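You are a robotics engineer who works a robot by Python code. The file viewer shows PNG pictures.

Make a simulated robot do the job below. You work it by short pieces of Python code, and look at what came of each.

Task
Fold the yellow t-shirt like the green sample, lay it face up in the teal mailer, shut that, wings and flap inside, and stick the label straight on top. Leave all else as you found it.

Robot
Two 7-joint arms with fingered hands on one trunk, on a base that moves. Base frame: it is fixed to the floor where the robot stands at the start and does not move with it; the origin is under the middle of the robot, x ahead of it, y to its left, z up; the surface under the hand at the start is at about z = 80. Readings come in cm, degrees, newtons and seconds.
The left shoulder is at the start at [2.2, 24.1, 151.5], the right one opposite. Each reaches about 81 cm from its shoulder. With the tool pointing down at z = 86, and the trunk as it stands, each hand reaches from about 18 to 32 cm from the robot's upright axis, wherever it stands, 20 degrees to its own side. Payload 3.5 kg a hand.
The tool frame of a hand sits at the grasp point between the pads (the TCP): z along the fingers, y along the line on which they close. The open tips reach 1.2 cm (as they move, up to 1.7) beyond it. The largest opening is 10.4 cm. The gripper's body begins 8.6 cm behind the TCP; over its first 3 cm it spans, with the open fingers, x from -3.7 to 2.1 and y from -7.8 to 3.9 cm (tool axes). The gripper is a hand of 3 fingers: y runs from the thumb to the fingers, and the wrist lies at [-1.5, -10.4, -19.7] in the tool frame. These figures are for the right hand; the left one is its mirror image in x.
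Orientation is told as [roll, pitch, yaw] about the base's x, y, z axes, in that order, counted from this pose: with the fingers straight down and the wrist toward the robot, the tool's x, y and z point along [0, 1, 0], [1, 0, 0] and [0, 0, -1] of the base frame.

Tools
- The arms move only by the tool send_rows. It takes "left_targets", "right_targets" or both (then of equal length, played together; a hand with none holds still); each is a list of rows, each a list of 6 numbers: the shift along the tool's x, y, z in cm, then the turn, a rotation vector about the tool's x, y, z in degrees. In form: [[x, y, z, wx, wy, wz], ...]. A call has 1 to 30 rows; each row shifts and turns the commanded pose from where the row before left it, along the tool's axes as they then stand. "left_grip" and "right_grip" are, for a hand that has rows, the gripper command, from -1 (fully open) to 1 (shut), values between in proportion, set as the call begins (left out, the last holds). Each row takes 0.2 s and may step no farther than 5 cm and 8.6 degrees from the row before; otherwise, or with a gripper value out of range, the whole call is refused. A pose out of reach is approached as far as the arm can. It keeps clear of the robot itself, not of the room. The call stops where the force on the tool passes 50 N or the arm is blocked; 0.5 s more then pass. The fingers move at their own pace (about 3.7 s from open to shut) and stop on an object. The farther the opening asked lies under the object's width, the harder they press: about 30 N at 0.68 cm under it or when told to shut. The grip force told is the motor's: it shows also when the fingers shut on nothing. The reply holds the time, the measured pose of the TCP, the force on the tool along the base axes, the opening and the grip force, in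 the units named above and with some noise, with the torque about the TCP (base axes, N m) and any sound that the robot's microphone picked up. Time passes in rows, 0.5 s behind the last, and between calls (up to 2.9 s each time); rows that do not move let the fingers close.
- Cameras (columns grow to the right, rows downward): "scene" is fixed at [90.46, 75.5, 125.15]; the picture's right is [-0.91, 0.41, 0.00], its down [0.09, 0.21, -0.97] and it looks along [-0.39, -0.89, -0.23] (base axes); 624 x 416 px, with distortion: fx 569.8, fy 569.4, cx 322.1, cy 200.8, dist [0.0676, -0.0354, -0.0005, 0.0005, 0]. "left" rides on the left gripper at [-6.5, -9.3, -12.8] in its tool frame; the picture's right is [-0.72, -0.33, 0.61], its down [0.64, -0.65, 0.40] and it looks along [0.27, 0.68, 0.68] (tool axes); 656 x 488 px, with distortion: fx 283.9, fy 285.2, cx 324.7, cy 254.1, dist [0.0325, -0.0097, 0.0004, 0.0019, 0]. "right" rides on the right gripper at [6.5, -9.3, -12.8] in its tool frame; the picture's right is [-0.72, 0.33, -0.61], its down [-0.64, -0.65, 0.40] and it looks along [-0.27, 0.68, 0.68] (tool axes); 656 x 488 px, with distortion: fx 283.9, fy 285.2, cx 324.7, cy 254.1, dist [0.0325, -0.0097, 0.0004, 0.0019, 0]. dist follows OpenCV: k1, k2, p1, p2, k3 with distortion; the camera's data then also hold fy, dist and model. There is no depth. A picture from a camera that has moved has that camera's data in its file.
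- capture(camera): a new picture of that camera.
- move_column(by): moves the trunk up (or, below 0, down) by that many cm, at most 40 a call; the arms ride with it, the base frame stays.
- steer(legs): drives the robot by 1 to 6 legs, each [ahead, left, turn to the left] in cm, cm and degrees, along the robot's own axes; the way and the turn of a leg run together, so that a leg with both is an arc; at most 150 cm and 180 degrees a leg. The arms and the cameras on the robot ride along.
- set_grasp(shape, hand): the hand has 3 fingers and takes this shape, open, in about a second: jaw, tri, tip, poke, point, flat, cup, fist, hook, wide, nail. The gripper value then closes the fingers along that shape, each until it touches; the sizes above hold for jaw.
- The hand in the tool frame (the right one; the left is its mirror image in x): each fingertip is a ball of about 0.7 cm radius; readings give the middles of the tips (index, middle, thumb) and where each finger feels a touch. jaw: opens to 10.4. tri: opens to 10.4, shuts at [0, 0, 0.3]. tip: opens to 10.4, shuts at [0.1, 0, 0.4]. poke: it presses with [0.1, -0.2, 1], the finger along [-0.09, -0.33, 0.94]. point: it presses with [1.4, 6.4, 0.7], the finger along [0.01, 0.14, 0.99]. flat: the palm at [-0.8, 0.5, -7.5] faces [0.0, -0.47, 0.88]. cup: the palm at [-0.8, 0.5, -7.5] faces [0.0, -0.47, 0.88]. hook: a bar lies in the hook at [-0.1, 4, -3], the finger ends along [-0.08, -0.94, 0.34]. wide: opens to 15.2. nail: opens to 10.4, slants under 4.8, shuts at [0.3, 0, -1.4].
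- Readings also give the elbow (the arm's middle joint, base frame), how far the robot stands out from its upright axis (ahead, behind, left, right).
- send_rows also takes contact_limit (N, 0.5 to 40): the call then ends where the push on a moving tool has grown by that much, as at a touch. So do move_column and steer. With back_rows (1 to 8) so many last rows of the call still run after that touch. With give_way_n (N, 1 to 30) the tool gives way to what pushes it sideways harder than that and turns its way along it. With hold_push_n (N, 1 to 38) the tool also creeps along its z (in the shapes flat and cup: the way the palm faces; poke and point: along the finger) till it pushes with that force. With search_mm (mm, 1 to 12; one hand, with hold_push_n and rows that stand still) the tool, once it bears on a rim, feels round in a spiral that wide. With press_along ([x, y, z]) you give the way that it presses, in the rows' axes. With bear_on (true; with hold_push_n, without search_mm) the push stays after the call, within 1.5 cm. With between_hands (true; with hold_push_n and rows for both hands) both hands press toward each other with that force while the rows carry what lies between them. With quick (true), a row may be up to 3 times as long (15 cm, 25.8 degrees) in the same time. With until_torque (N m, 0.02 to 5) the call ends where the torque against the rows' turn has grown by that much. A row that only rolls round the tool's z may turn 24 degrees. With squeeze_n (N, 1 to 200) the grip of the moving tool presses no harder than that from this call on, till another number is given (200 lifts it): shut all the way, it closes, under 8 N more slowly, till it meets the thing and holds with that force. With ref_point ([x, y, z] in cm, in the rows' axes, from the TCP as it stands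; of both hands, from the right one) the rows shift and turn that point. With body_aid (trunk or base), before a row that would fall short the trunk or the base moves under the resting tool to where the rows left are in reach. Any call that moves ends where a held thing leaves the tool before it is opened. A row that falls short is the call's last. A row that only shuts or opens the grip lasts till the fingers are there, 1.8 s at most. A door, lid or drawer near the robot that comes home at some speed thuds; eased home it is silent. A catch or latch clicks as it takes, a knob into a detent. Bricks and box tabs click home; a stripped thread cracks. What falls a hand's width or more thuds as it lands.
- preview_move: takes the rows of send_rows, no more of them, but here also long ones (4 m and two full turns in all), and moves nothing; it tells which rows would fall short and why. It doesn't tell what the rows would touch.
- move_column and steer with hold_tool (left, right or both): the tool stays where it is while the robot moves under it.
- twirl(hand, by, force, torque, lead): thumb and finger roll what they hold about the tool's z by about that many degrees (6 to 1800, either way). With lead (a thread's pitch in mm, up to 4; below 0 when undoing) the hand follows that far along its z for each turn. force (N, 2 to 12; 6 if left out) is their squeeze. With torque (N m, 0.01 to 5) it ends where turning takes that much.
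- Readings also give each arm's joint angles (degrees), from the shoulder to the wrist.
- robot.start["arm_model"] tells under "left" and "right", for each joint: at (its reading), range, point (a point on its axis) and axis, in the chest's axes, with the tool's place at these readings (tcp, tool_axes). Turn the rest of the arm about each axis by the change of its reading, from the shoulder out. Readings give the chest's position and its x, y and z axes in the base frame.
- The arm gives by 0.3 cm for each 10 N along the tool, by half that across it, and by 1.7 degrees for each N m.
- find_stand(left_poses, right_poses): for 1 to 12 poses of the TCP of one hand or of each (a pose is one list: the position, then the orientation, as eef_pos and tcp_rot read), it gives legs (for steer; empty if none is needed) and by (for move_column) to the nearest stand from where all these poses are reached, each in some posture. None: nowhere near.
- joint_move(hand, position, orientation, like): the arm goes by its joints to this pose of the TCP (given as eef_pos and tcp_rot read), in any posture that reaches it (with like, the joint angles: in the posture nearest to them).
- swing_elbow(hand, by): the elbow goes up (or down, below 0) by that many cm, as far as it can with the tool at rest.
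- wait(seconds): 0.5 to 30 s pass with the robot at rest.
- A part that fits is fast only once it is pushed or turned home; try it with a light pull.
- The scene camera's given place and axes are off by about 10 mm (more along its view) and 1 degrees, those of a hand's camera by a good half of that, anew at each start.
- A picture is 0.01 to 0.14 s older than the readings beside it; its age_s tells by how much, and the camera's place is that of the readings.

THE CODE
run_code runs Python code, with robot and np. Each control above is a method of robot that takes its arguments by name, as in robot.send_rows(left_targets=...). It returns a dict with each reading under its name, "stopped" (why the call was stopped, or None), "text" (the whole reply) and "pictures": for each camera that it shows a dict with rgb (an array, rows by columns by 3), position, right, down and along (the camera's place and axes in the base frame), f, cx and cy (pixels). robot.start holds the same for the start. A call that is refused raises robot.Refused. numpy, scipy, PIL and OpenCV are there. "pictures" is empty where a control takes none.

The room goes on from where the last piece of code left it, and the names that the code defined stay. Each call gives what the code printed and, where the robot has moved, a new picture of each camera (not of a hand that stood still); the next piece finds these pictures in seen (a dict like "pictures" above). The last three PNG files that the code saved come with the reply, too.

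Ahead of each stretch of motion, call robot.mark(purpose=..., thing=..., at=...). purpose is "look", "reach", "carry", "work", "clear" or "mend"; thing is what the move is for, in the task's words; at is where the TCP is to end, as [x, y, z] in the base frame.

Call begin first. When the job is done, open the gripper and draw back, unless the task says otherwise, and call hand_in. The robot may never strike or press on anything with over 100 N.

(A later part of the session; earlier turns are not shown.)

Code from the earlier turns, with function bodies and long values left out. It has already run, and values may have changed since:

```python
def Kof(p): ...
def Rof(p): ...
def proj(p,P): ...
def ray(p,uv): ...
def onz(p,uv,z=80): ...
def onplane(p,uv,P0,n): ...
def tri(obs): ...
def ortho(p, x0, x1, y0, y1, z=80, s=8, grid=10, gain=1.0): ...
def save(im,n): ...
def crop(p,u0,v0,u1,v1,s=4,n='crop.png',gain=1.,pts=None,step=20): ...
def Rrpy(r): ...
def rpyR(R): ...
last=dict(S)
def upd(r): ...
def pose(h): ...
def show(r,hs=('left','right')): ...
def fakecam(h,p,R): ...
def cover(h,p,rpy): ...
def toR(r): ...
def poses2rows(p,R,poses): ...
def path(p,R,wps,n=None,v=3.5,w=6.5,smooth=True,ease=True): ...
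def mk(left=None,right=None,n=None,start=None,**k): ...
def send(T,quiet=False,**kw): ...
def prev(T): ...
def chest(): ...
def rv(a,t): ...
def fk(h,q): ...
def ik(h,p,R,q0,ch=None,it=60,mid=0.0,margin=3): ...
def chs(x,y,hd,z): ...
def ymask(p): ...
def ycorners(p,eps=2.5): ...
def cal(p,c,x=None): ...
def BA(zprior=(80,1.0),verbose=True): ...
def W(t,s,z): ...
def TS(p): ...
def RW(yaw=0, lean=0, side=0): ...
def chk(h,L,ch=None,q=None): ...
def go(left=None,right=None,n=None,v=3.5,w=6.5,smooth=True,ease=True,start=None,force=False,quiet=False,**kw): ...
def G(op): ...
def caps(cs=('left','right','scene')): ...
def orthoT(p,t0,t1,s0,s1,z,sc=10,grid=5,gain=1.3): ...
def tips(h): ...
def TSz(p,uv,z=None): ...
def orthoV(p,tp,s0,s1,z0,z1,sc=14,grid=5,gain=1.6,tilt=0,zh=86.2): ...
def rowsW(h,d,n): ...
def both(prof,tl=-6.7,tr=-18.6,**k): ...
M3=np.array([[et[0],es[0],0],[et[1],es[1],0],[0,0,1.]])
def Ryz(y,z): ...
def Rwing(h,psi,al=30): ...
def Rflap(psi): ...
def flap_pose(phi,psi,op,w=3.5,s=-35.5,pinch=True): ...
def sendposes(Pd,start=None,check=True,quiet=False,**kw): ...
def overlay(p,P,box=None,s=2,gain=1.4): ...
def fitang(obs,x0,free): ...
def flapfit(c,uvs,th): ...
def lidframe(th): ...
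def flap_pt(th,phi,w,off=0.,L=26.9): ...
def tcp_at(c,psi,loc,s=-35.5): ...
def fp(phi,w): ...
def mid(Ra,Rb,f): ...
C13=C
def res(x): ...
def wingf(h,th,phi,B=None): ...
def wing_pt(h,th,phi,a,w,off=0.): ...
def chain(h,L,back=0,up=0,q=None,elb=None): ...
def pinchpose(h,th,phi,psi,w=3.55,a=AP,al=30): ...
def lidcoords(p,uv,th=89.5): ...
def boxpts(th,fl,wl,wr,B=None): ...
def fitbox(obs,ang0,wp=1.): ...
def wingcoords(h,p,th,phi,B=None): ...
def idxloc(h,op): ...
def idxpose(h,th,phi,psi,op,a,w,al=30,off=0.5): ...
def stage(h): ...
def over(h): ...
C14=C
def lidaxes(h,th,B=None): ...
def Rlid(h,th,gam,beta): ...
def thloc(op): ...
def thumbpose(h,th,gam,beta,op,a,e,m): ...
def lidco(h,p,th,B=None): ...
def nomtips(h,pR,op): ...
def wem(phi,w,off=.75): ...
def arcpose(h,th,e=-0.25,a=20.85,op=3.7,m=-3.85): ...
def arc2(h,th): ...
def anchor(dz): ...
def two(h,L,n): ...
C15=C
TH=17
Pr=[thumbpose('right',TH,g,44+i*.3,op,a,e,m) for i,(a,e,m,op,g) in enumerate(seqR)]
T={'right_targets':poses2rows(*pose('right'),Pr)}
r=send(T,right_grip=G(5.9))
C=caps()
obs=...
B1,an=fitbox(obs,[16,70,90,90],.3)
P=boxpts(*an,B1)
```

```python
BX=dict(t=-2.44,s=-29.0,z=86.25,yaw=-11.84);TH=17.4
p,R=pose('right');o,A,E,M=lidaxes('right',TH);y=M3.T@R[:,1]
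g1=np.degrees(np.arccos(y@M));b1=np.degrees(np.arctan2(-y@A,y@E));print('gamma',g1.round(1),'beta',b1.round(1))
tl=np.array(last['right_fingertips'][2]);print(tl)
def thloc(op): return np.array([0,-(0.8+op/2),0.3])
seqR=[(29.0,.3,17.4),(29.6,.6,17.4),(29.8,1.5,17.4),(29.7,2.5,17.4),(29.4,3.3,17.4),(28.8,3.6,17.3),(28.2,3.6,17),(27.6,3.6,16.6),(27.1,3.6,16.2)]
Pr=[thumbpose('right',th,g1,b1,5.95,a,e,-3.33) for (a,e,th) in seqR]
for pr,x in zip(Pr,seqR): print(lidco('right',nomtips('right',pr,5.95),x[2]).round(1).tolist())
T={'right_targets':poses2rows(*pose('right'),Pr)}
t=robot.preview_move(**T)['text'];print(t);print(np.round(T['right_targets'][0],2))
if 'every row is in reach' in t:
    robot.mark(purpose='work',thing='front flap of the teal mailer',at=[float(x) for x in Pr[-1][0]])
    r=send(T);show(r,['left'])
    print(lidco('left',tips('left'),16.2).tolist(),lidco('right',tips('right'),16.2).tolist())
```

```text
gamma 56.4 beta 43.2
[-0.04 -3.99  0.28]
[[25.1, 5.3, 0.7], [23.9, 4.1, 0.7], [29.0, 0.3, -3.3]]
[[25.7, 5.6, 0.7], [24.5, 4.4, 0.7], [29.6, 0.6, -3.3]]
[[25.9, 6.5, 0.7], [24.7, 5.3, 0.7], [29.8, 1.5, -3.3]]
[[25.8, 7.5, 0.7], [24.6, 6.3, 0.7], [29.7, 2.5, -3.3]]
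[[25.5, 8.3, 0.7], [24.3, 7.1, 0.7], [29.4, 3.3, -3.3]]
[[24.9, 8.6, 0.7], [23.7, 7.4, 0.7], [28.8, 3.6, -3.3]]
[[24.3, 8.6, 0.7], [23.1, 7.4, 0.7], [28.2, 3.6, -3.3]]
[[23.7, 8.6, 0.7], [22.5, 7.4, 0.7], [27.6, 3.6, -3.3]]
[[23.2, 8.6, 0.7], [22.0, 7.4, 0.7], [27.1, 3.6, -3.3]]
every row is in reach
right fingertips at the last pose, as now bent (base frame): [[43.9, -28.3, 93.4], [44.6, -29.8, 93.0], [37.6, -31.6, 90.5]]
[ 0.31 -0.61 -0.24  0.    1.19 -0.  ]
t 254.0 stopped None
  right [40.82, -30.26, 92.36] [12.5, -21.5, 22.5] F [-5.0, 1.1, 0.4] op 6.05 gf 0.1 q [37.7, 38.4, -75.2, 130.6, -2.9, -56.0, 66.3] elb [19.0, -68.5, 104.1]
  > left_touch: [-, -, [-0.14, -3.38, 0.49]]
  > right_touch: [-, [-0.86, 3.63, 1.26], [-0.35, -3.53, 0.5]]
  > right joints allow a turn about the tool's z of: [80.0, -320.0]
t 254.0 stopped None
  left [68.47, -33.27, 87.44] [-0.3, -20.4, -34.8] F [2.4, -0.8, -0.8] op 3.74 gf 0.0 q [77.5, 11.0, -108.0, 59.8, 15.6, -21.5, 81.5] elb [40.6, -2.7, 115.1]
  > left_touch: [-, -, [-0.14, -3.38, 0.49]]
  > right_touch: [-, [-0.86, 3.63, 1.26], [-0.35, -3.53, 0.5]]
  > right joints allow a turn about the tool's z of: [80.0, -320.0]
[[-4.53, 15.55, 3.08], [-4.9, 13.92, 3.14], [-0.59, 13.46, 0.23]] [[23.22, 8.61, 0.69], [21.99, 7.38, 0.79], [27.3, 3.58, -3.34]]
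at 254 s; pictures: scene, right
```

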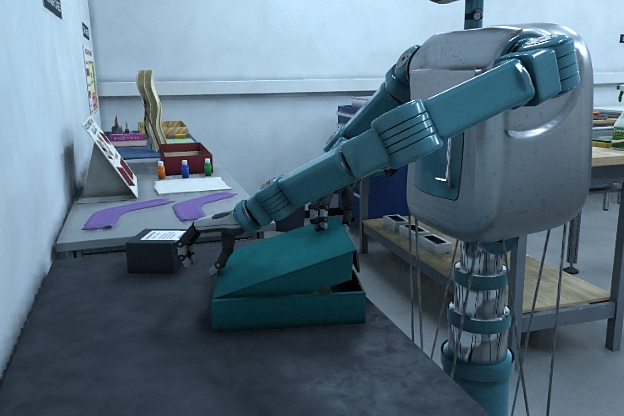

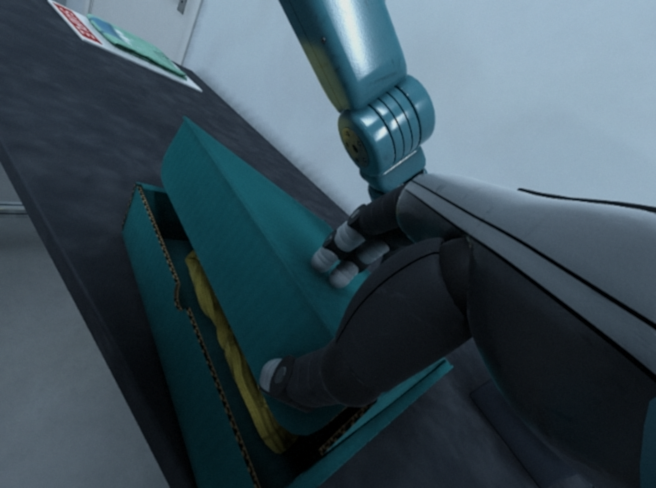

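```python
C=caps()
crop(C['right'],110,100,460,488,3,'b.png',2.6);crop(C['scene'],190,190,390,340,5,'c.png',1.8);
```

```text
at 254 s; pictures: b.png, c.png
```

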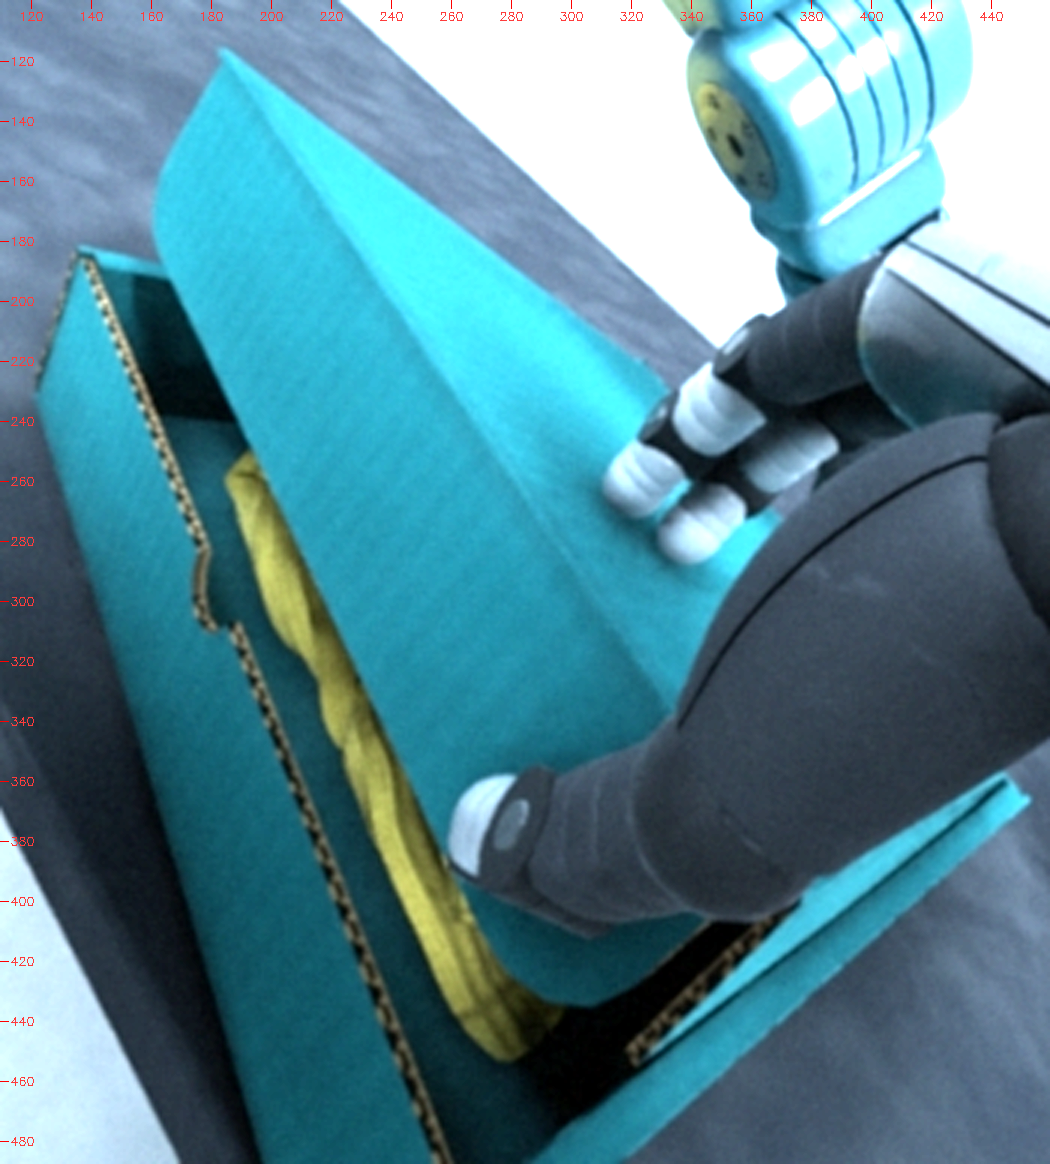

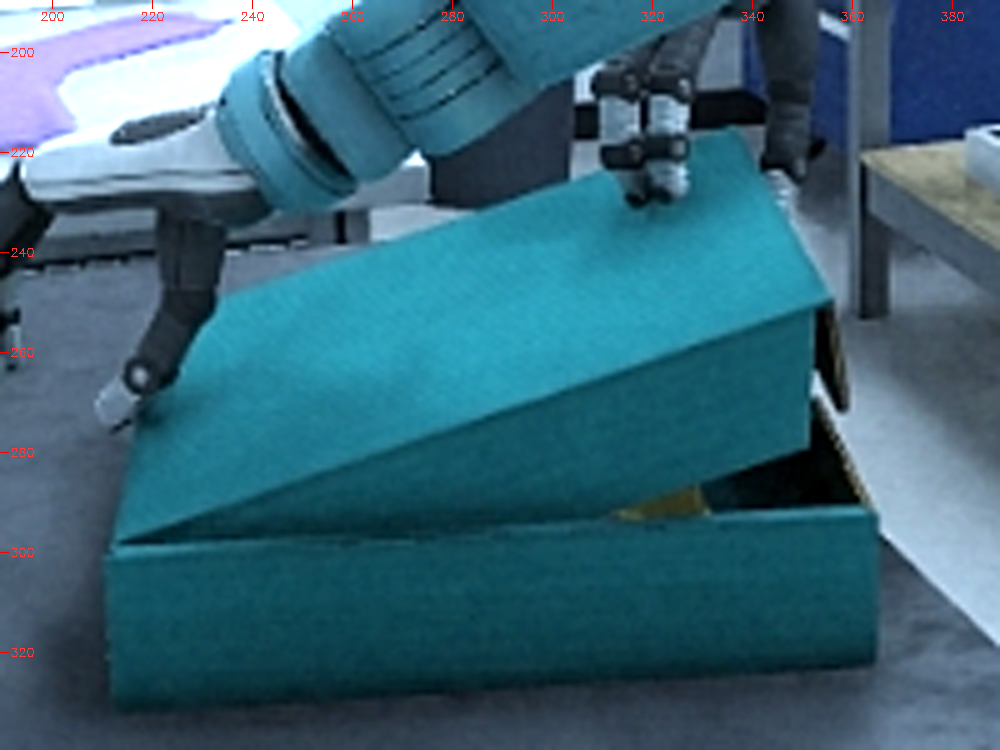

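```python
obs=[(C['right'],'rim',1,(136,183)),(C['right'],'lid',1,(183,115.5)),(C['right'],'flap',4,(280,424)),(C['right'],'flap',5,(306,434)),(C['right'],'wr',4,(320,452)),(C['right'],'rim',3,(453,366)),
     (C['scene'],'rim',1,(365,292)),(C['scene'],'rim',0,(211,300)),(C['scene'],'lid',2,(336,215.5)),(C['scene'],'lid',1,(355.5,250)),(C['scene'],'wl',4,(351,279)),(C['scene'],'flap',3,(358.5,271.5))]
B1,an=fitbox(obs,[16,92,90,90],.3)
for h in('left','right'): print(h,lidco(h,tips(h),an[0],B1).tolist())
P=boxpts(*an,B1)
save(overlay(C['right'],P,(110,100,460,488),3,2.),'b.png');save(overlay(C['scene'],P,(190,190,390,340),5),'c.png')
print(TS(P['rim']).round(1))
```

```text
t,s,yaw [ -2.53 -28.85 -10.97] th,fl,wl,wr [16.8 98.7 86.2 92.5] res [-2.1  1.2  1.6  3.6  0.7 -6.1 -4.1  5.6  1.2 -0.6 -2.   1.6  1.2 -0.1
  3.2  3.1 -3.  -1.7 -0.8 -1.5 -0.2  0.1 -3.7  0. ]
left [[-4.58, 15.76, 3.14], [-4.97, 14.14, 3.22], [-0.69, 13.61, 0.26]]
right [[23.17, 8.81, 0.48], [21.97, 7.57, 0.59], [27.29, 3.86, -3.61]]
[[  0.1 -15.1  86.2]
 [-26.6  -9.9  86.2]
 [-31.9 -37.4  86.2]
 [ -5.2 -42.5  86.2]]
at 254 s; pictures: b.png, c.png
```

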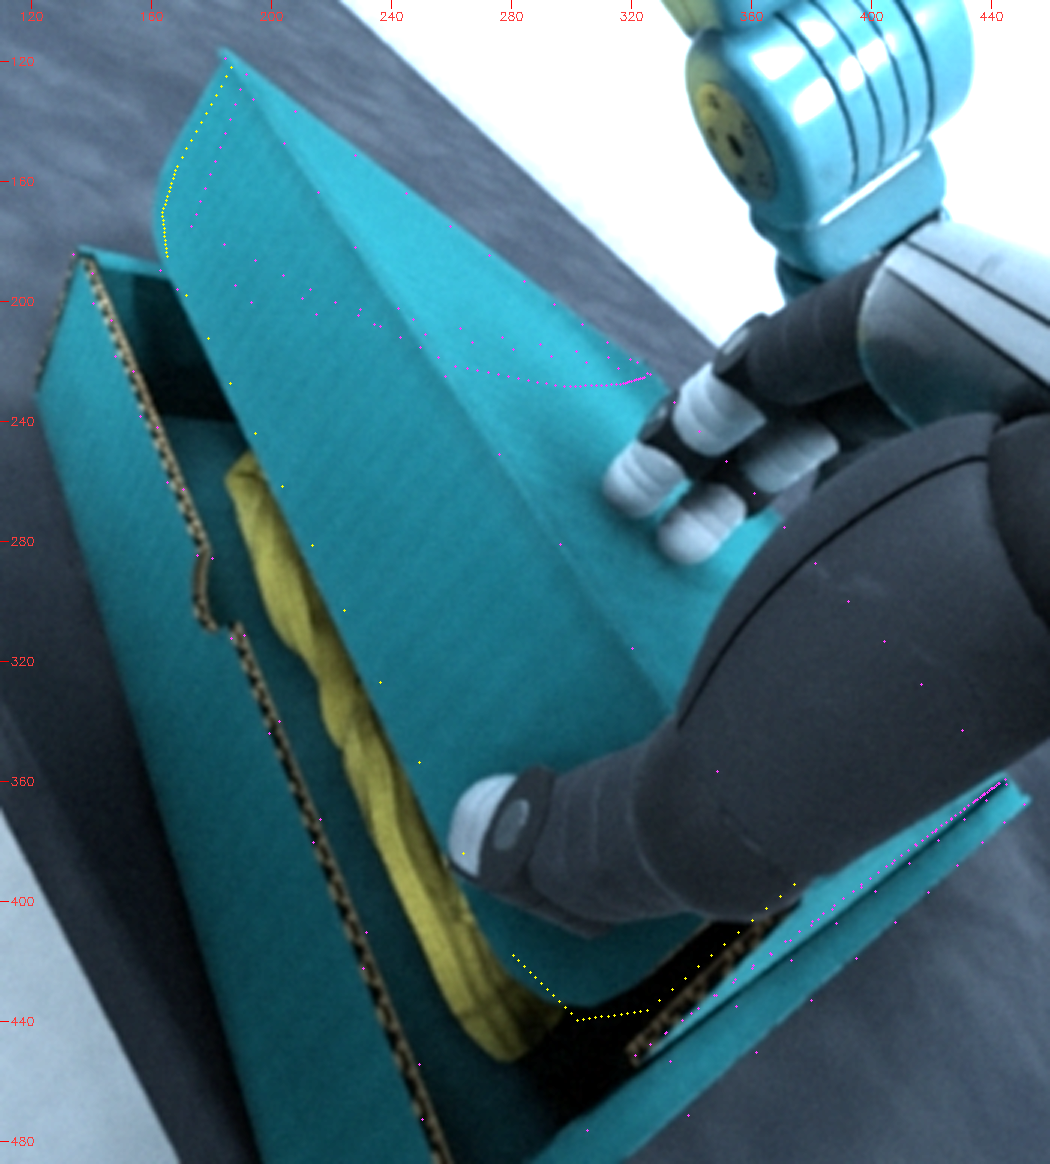

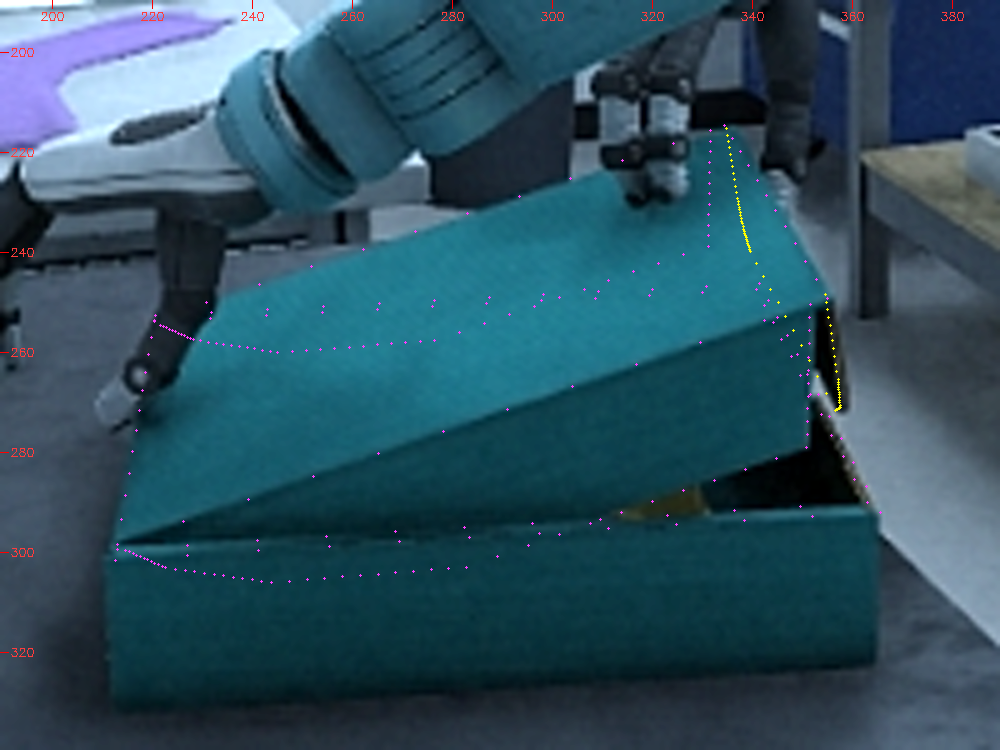

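```python
BX=dict(t=-2.5,s=-28.9,z=86.25,yaw=-11.4);TH=16.4
p,R=pose('right');o,A,E,M=lidaxes('right',TH);y=M3.T@R[:,1]
g1=np.degrees(np.arccos(y@M));b1=np.degrees(np.arctan2(-y@A,y@E))
a0,e0,m0=lidco('right',p+R@thloc(5.95),TH);print(g1,b1,a0,e0,m0)
seqR=[(-.3,16.1,0),(-.6,15.5,0),(-.8,14.6,0),(-.85,13.5,0),(-.85,12.4,0),(-.85,11.3,0),(-.85,10.2,1),(-.8,9.3,2.5)]
Pr=[thumbpose('right',th,g1+dg,b1,5.95,a0+da,e0,m0+dg*.108) for (da,th,dg) in seqR]
robot.mark(purpose='work',thing='front flap and lid of the teal mailer',at=[float(x) for x in Pr[-1][0]])
r=sendposes({'right':Pr});show(r,['left'])
print(lidco('left',tips('left'),9.3).tolist(),lidco('right',tips('right'),9.3).tolist())
C=caps()
crop(C['right'],110,100,460,488,3,'b.png',2.6);crop(C['scene'],190,190,390,340,5,'c.png',1.8);
```

```text
56.45916764639906 44.02574481397504 27.15 3.73 -3.35
t 256.1 stopped None
  right [41.19, -30.32, 89.37] [7.5, -25.1, 25.0] F [-6.2, -0.6, 2.0] op 5.84 gf 0.1 q [32.8, 37.3, -76.2, 125.6, -13.8, -51.2, 65.8] elb [17.4, -67.8, 102.7]
  > left_touch: [-, -, [-0.24, -3.38, 0.5]]
  > right_touch: [-, [-1.07, 3.56, 1.12], [-0.36, -3.46, 0.16]]
  > right joints allow a turn about the tool's z of: [90.0, -320.0]
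t 256.1 stopped None
  left [68.58, -33.27, 87.49] [-0.2, -20.6, -34.9] F [4.6, -1.1, -1.7] op 3.71 gf 0.1 q [77.5, 11.0, -108.0, 59.6, 15.4, -21.4, 81.5] elb [40.6, -2.7, 115.1]
  > left_touch: [-, -, [-0.24, -3.38, 0.5]]
  > right_touch: [-, [-1.07, 3.56, 1.12], [-0.36, -3.46, 0.16]]
  > right joints allow a turn about the tool's z of: [90.0, -320.0]
[[-5.02, 15.64, 2.59], [-5.41, 14.02, 2.62], [-0.76, 13.67, 0.16]] [[22.23, 8.79, 0.74], [21.2, 7.44, 0.87], [26.3, 3.74, -3.03]]
at 256 s; pictures: scene, right, b.png, c.png
```

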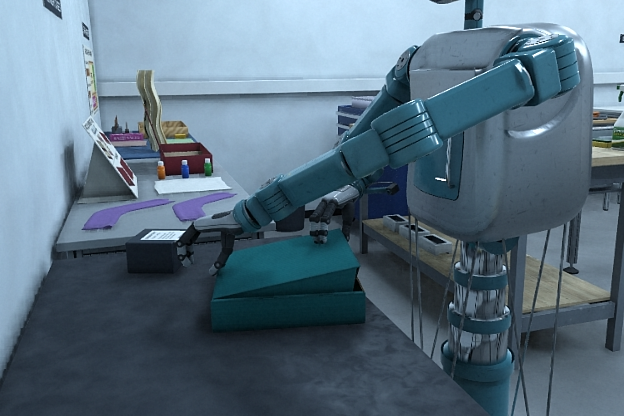

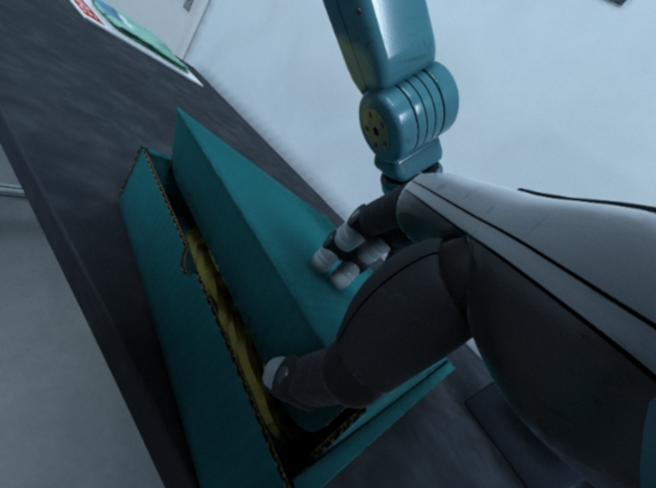

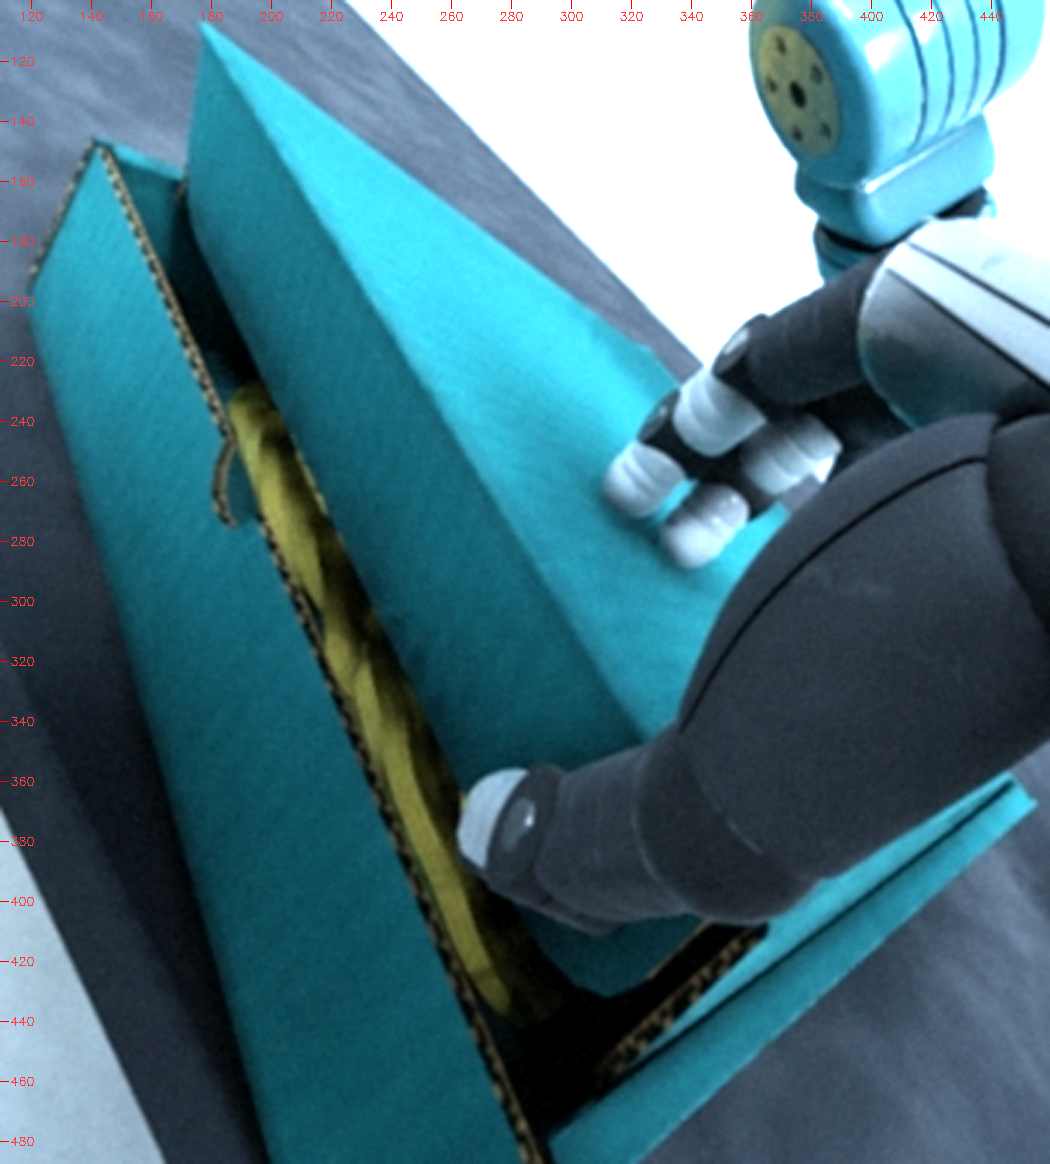

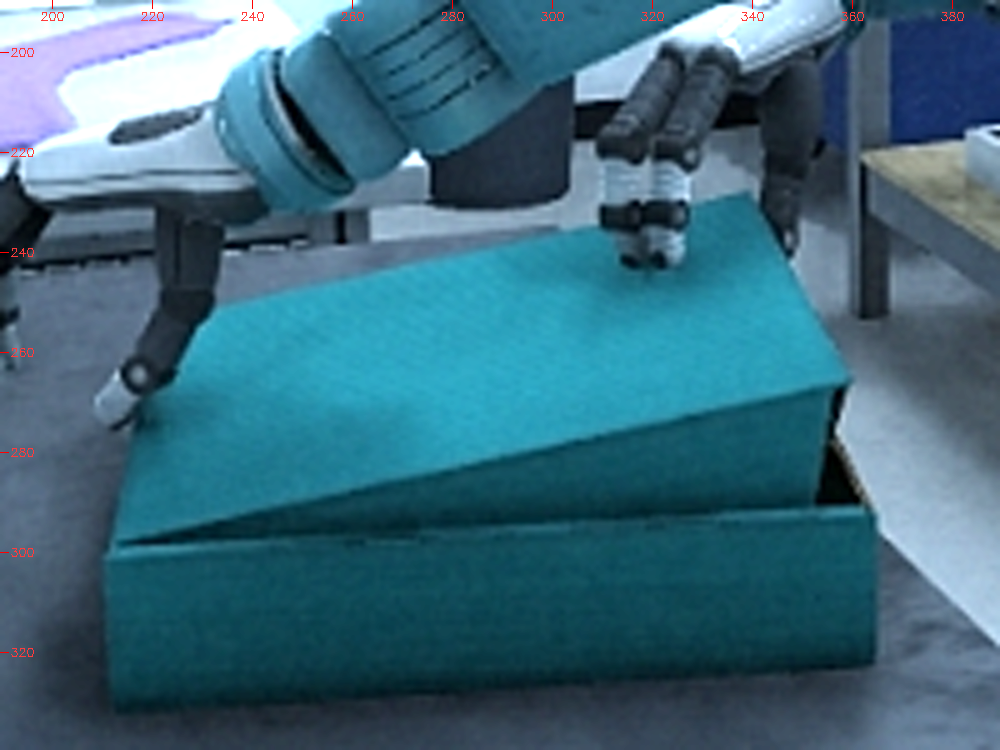

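```python
def floc(op): return np.array([-0.24,0.72+op/2,0.42])
def fingpose(th,gam,beta,op,a,e,m,h='right'):
    o,A,E,M=lidaxes(h,th);R=Rlid(h,th,gam,beta)
    return W(*(o+A*a+E*e+M*m))-R@floc(op),R
B0=dict(t=-2.5,s=-28.9,z=86.25,yaw=-11.4);BE=dict(t=-0.2,s=-30.5,z=86.25,yaw=-1.0)
BX=dict(B0);p,R=pose('right');o,A,E,M=lidaxes('right',9.3);y=M3.T@R[:,1]
g1=np.degrees(np.arccos(y@M));b1=np.degrees(np.arctan2(-y@A,y@E));a0,e0,m0=lidco('right',p+R@thloc(5.95),9.3);print(g1,b1,a0,e0,m0)
pl,Rl=pose('left');tl=tips('left')[2];lco=lidco('left',tl,0)
Pr=[];Pl=[]
for th,dg,da in[(8.7,2,.08),(8.1,4,.15),(7.7,6,.22)]:
    Pr.append(thumbpose('right',th,g1+dg,b1,5.95,a0+da,e0,m0+dg*.113));Pl.append((pl,Rl))
for f in[.05,.15,.28,.43,.58,.73,.86,.95,1]:
    BX={k:B0[k]+(BE[k]-B0[k])*f for k in B0}
    Pr.append(thumbpose('right',7.7,g1+6,b1+5*f,5.95,a0+.22,e0,m0+6*.113))
    o,A,E,M=lidaxes('left',0);Pl.append((pl+W(*(o+A*lco[0]+E*lco[1]+M*lco[2]))-tl,Rl))
print(TS(Pl[-1][0]-0).round(1),TS(pl).round(1),TS(Pr[-1][0]).round(1),lidco('right',nomtips('right',Pr[-1],5.95),7.7).tolist())
robot.mark(purpose='mend',thing='teal mailer, back to its place',at=[float(x) for x in Pr[-1][0]])
r=sendposes({'left':Pl,'right':Pr})
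C=caps()
crop(C['right'],110,80,480,488,3,'b.png',2.6);crop(C['scene'],190,190,390,340,5,'c.png',1.8);
```

```text
58.24106270449876 43.871356338792104 26.28 3.73 -3.04
[  2.6 -32.4  87.5] [  0.2 -30.9  87.5] [-24.2 -37.1  89. ] [[21.8, 8.63, 0.77], [20.68, 7.38, 0.8], [26.5, 3.73, -2.36]]
t 259.0 stopped None
  left [70.78, -34.89, 87.48] [-0.1, -20.5, -35.0] F [4.5, -0.1, 0.8] op 3.67 gf 0.1 q [78.5, 3.3, -112.7, 45.8, 24.2, -14.5, 78.1] elb [40.4, -6.7, 115.4]
  right [43.61, -36.64, 89.04] [5.4, -19.9, 31.9] F [-7.0, 1.1, 1.4] op 5.81 gf 0.1 q [43.8, 48.5, -78.1, 123.1, 5.9, -39.1, 57.4] elb [18.6, -72.7, 108.2]
  > left_touch: [-, -, [-0.31, -3.42, 0.64]]
  > right_touch: [-, [-0.96, 3.65, 1.09], [-0.41, -3.34, 0.17]]
  > left joints allow a turn about the tool's z of: [30.0, -60.0]
  > right joints allow a turn about the tool's z of: [100.0, -310.0]
at 259 s; pictures: scene, right, left, b.png, c.png
```

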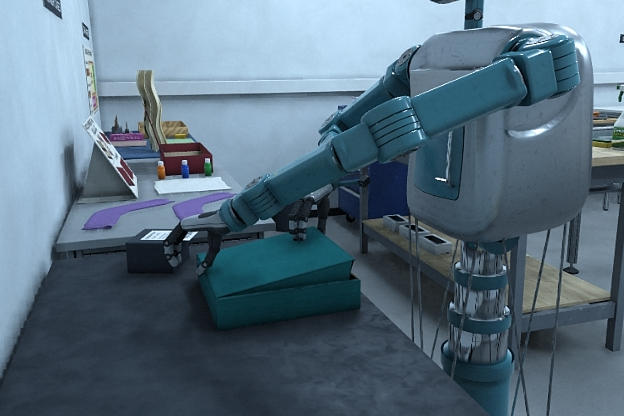

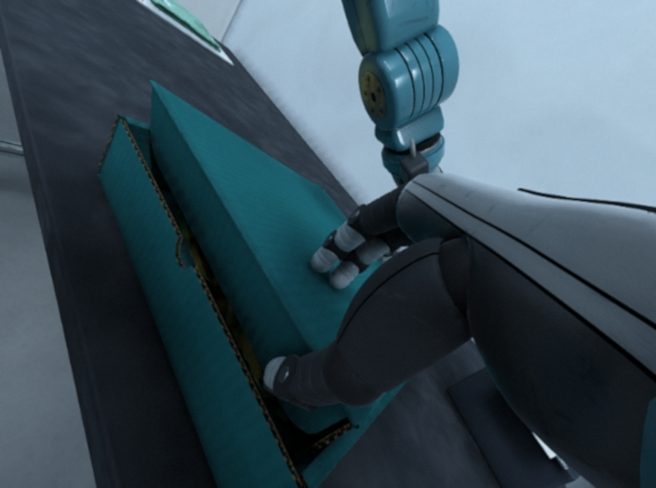

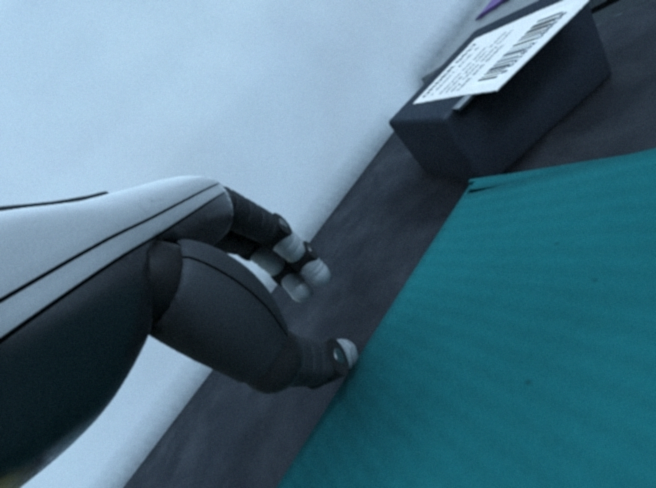

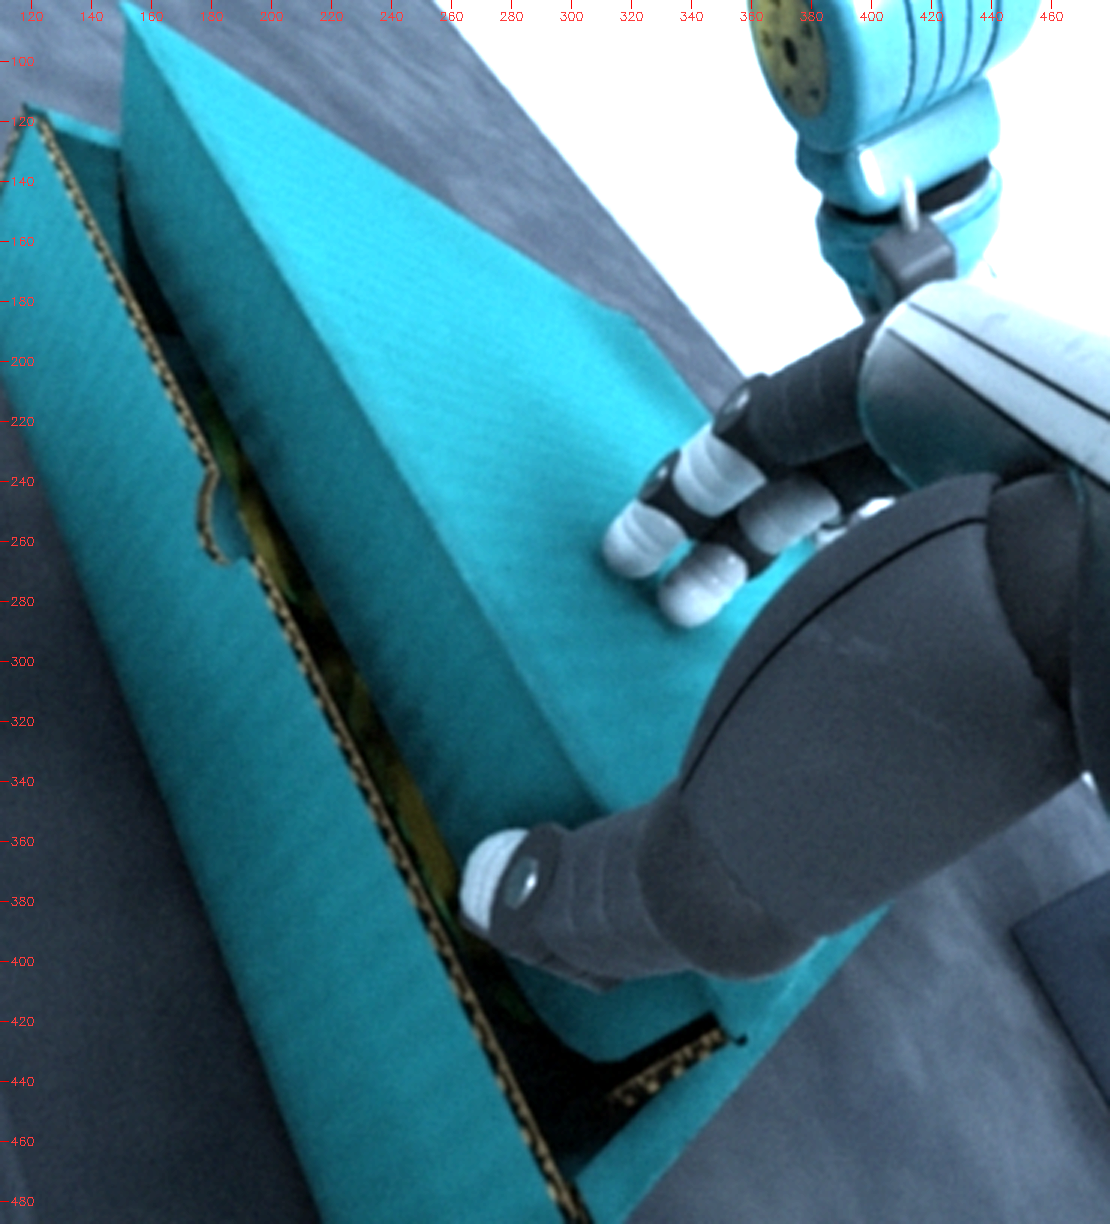

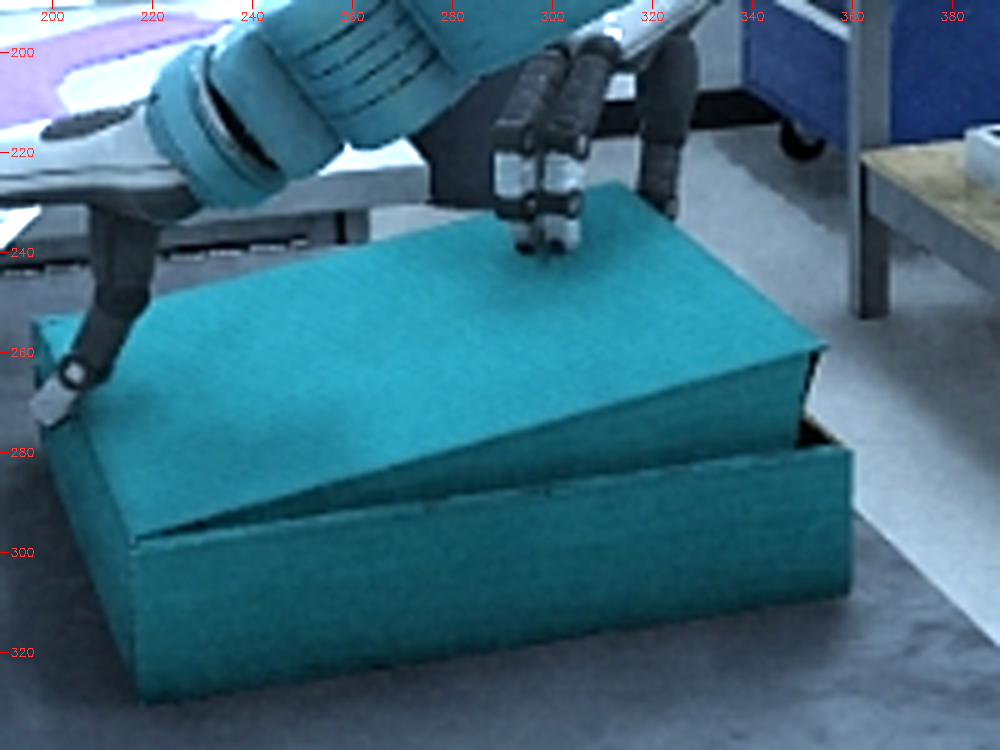

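```python
C16=C
crop(C15['left'],380,0,600,190,5,'a.png',1.0);crop(C13['right'],340,330,520,488,6,'b.png',1.2);crop(C14['scene'],115,215,215,285,10,'c.png',1.0);
```

```text
at 259 s; pictures: a.png, b.png, c.png
```

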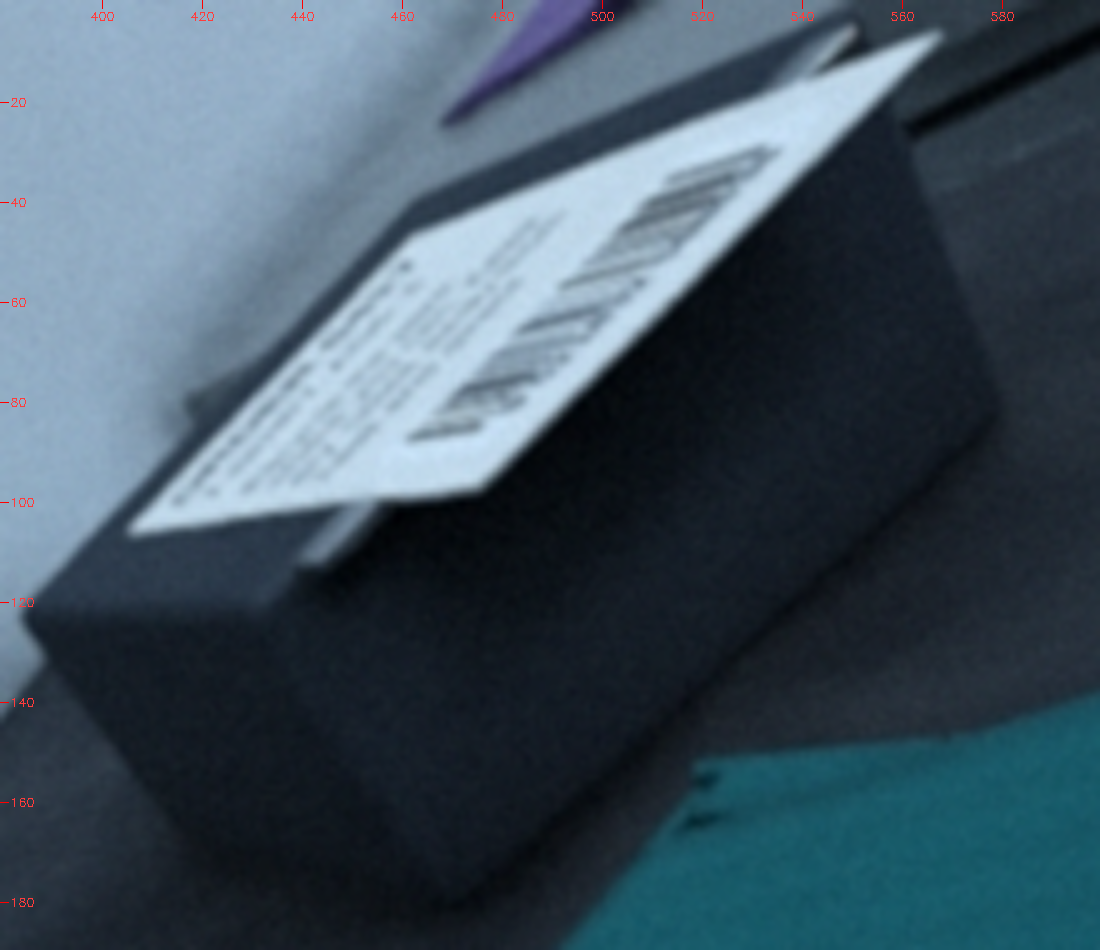

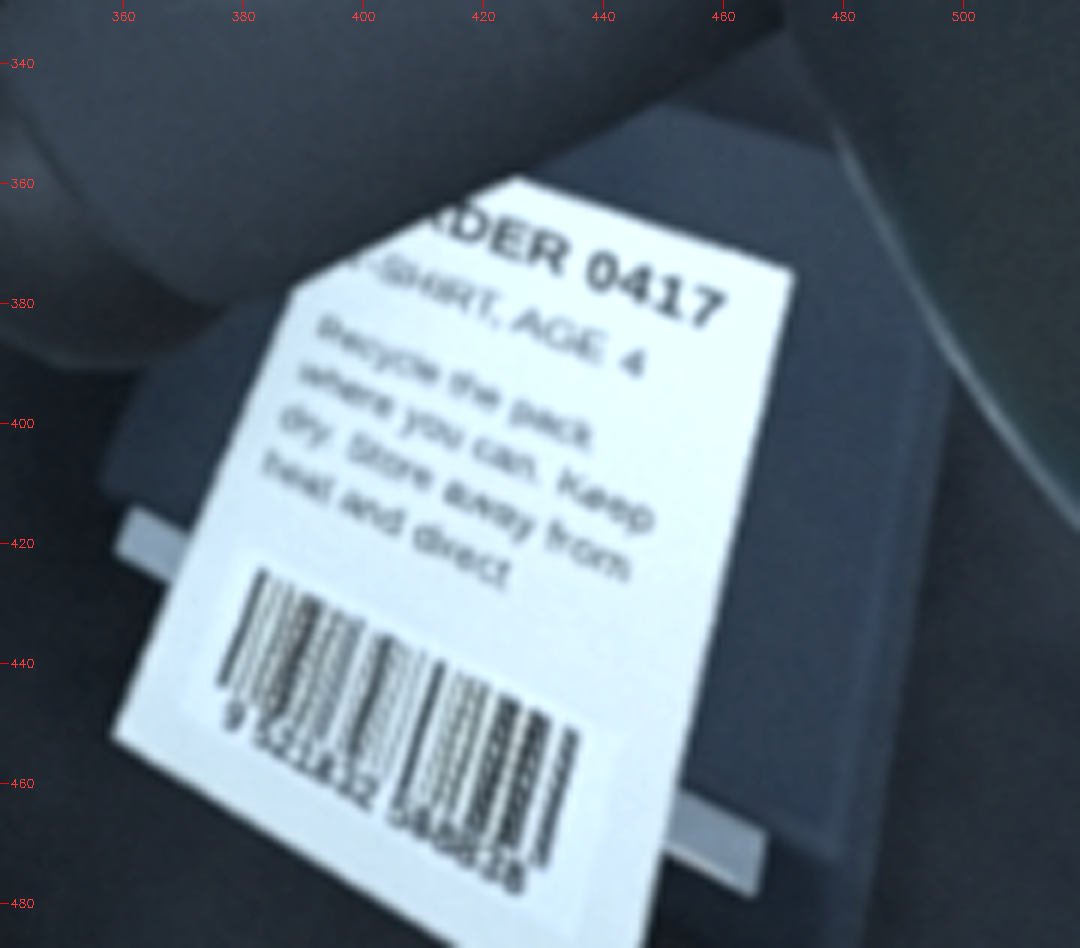

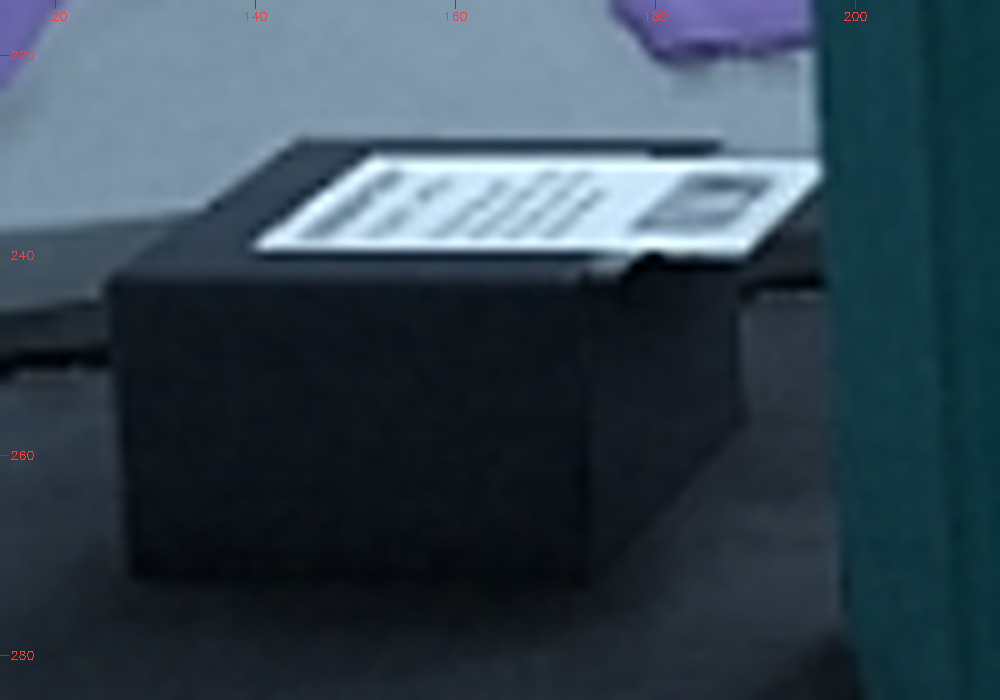

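```python
Lf,Rt,Sc=C15['left'],C13['right'],C14['scene']
pts={'farL':[(Lf,(405,106.5)),(Sc,(139.7,239.4))],'farR':[(Lf,(461.5,46)),(Rt,(472,375)),(Sc,(151.7,230))],
     'nearL':[(Lf,(476.5,97.5)),(Rt,(357.7,452.3)),(Sc,(189.2,239.8)),(C13['left'],(539,428))],'nearR':[(Lf,(568.5,6)),(C13['left'],(591,450)),(C14['left'],(461.5,309.5))],
     'barL':[(Lf,(444,114)),(Rt,(358.7,421.5))],'barR':[(Lf,(551,5.5)),(Rt,(465,479))],
     'blkNL':[(Lf,(433,121)),(Rt,(356.5,411)),(Sc,(173,242.5))],'blkFL':[(Lf,(384,123)),(Sc,(125,242))],'blkNLb':[(Lf,(470,181)),(Sc,(174,273))]}
LB={}
for k,ob in pts.items():
    X,e=tri(ob);LB[k]=TS(X);print(k,TS(X).round(2),e)
for a,b in(('farL','farR'),('nearL','nearR'),('nearL','farL'),('nearR','farR'),('barL','barR')):
    d=LB[b]-LB[a];print(a,b,np.linalg.norm(d).round(2),np.degrees(np.arctan2(d[1],d[0])).round(1))
save(orthoT(C13['right'],-4,18,-68,-44,LB['farR'][2],30),'a.png')
```

```text
farL [ 11.6  -53.92  87.76] [0.09, 0.09]
farR [  8.75 -61.26  87.82] [0.09, 0.08, 0.06]
nearL [  0.96 -49.7   87.53] [0.06, 0.1, 0.24, 0.22]
nearR [ -2.24 -56.04  87.78] [0.08, 0.04, 0.08]
barL [  3.84 -49.6   87.3 ] [0.02, 0.02]
barR [-6.000e-02 -5.893e+01  8.750e+01] [0.01, 0.01]
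blkNL [  4.66 -49.26  87.48] [0.21, 0.13, 0.21]
blkFL [ 14.77 -53.08  87.6 ] [0.21, 0.21]
blkNLb [  4.79 -48.97  80.42] [0.04, 0.04]
farL farR 7.88 -111.3
nearL nearR 7.1 -116.8
nearL farL 11.45 -21.6
nearR farR 12.17 -25.4
barL barR 10.12 -112.7
at 259 s; pictures: a.png
```

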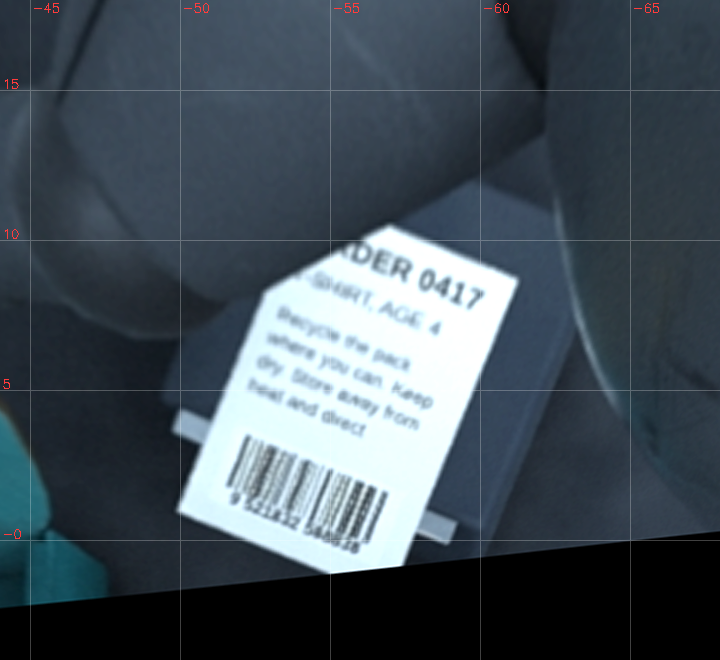

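```python
def campose(h,pR):
    p,R=pR;c=C16[h];p0,R0=pose(h);d=dict(c)
    d['position']=p+R@(R0.T@(np.array(c['position'])-p0))
    for k in('right','down','along'): d[k]=R@(R0.T@np.array(c[k]))
    return d
def Rlab(yaw,rho):   # palm up: thumb on top, z along yaw, pitched down by rho
    a=np.radians(yaw);r=np.radians(rho);f=np.array([np.cos(a),np.sin(a),0]);u=np.array([0,0,1.])
    return Ryz(-u*np.cos(r)-f*np.sin(r),f*np.cos(r)-u*np.sin(r))
BX=dict(BE)
lidpts=np.array([W(-13.6,-30.3,86.6),W(-7.8,-26.6,86.6),W(-7.8,-34,86.6),W(-19.4,-26.6,86.6),W(-0.2,-17.5,86.6),W(-0.2,-43.5,86.6),W(-27,-17.3,86.6),W(-27,-43,86.6),W(-.5,-53,87.6)])
for tcp,g,b in[((-10,-17,99),80,35),((-8,-18,98),95,35),((-6,-19,97),90,45)]:
    R=Rlid('left',0,g,b);pR=(W(*tcp),R);print(tcp,g,b,proj(campose('left',pR),lidpts).round(0).tolist());chain('left',[('park',pR)])
Ln=np.array([-0.55,-53.05]);ya=-22.5;fl=np.array([np.cos(np.radians(ya)),np.sin(np.radians(ya))])
pk=Ln+fl*1.0
for q0 in([40,30,-40,70,0,-20,-120],[40,30,-40,70,-60,20,-60],[40,30,-40,70,-150,20,30]):
    print(q0);chain('right',[('pick',(W(*pk,87.6),Rlab(-15,0))),('lift',(W(-5,-48,94),Rlab(-5,10))),('place',(W(-18.5,-30.3,90.3),Rlab(7,20)))],q=q0)
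```

```text
(-10, -17, 99) 80 35 [[468.0, 230.0], [409.0, 273.0], [414.0, 218.0], [551.0, 248.0], [337.0, 360.0], [372.0, 184.0], [810.0, 390.0], [631.0, 70.0], [378.0, 138.0]]
   park     [-10. -17.  99.] [ 119.   33. -144.   94.   -1.   10.  105.] 0.26 elb [-34.   8. 134.] wr [-16.  -5. 117.]
(-8, -18, 98) 95 35 [[459.0, 198.0], [398.0, 246.0], [398.0, 183.0], [549.0, 220.0], [328.0, 339.0], [344.0, 140.0], [787.0, 360.0], [632.0, 15.0], [347.0, 82.0]]
   park     [ -8. -18.  98.] [ 114.   24. -137.   79.  -44.   28.  150.] 0.0 elb [-32.   4. 132.] wr [-12. -10. 119.]
(-6, -19, 97) 90 45 [[523.0, 215.0], [438.0, 259.0], [450.0, 186.0], [642.0, 260.0], [343.0, 347.0], [395.0, 130.0], [nan, nan], [nan, nan], [409.0, 65.0]]
   park     [ -6. -19.  97.] [ 117.   18. -144.   80.  -26.   14.  148.] 3.74 elb [-31.   1. 134.] wr [-12. -12. 118.]
[40, 30, -40, 70, 0, -20, -120]
   pick     [  0.4 -53.4  87.6] [ 51.  24. -71.  73.  -2. -60. -97.] 0.0 elb [-38. -65. 106.] wr [-18. -47.  98.]
   lift     [ -5. -48.  94.] [  65.   33.  -84.   99.   21.  -72. -100.] 0.0 elb [-36. -69. 112.] wr [-22. -45. 108.]
   place    [-18.5 -30.3  90.3] [ 66.  12. -96. 105.  26. -86. -89.] 0.0 elb [-33. -58. 110.] wr [-34. -31. 107.]
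[40, 30, -40, 70, -60, 20, -60]
   pick     [  0.4 -53.4  87.6] [ 54.  25. -76.  73.  -0. -60. -94.] 0.0 elb [-38. -65. 107.] wr [-18. -47.  98.]
   lift     [ -5. -48.  94.] [  66.   33.  -84.   99.   21.  -72. -100.] 0.0 elb [-36. -69. 112.] wr [-22. -45. 108.]
   place    [-18.5 -30.3  90.3] [ 66.  12. -96. 105.  26. -86. -89.] 0.0 elb [-33. -58. 110.] wr [-34. -31. 107.]
[40, 30, -40, 70, -150, 20, 30]
   pick     [  0.4 -53.4  87.6] [  80.   21. -123.   73. -161.   56.  118.] 0.61 elb [-32. -63. 116.] wr [-18. -47.  98.]
   lift     [ -5. -48.  94.] [  72.   34.  -92.   99. -156.   70.   85.] 0.0 elb [-35. -69. 114.] wr [-22. -45. 108.]
   place    [-18.5 -30.3  90.3] [  76.   10. -106.  105. -148.   81.  100.] 0.0 elb [-31. -58. 114.] wr [-34. -31. 107.]
at 259 s; pictures: none, as the robot has not moved
```

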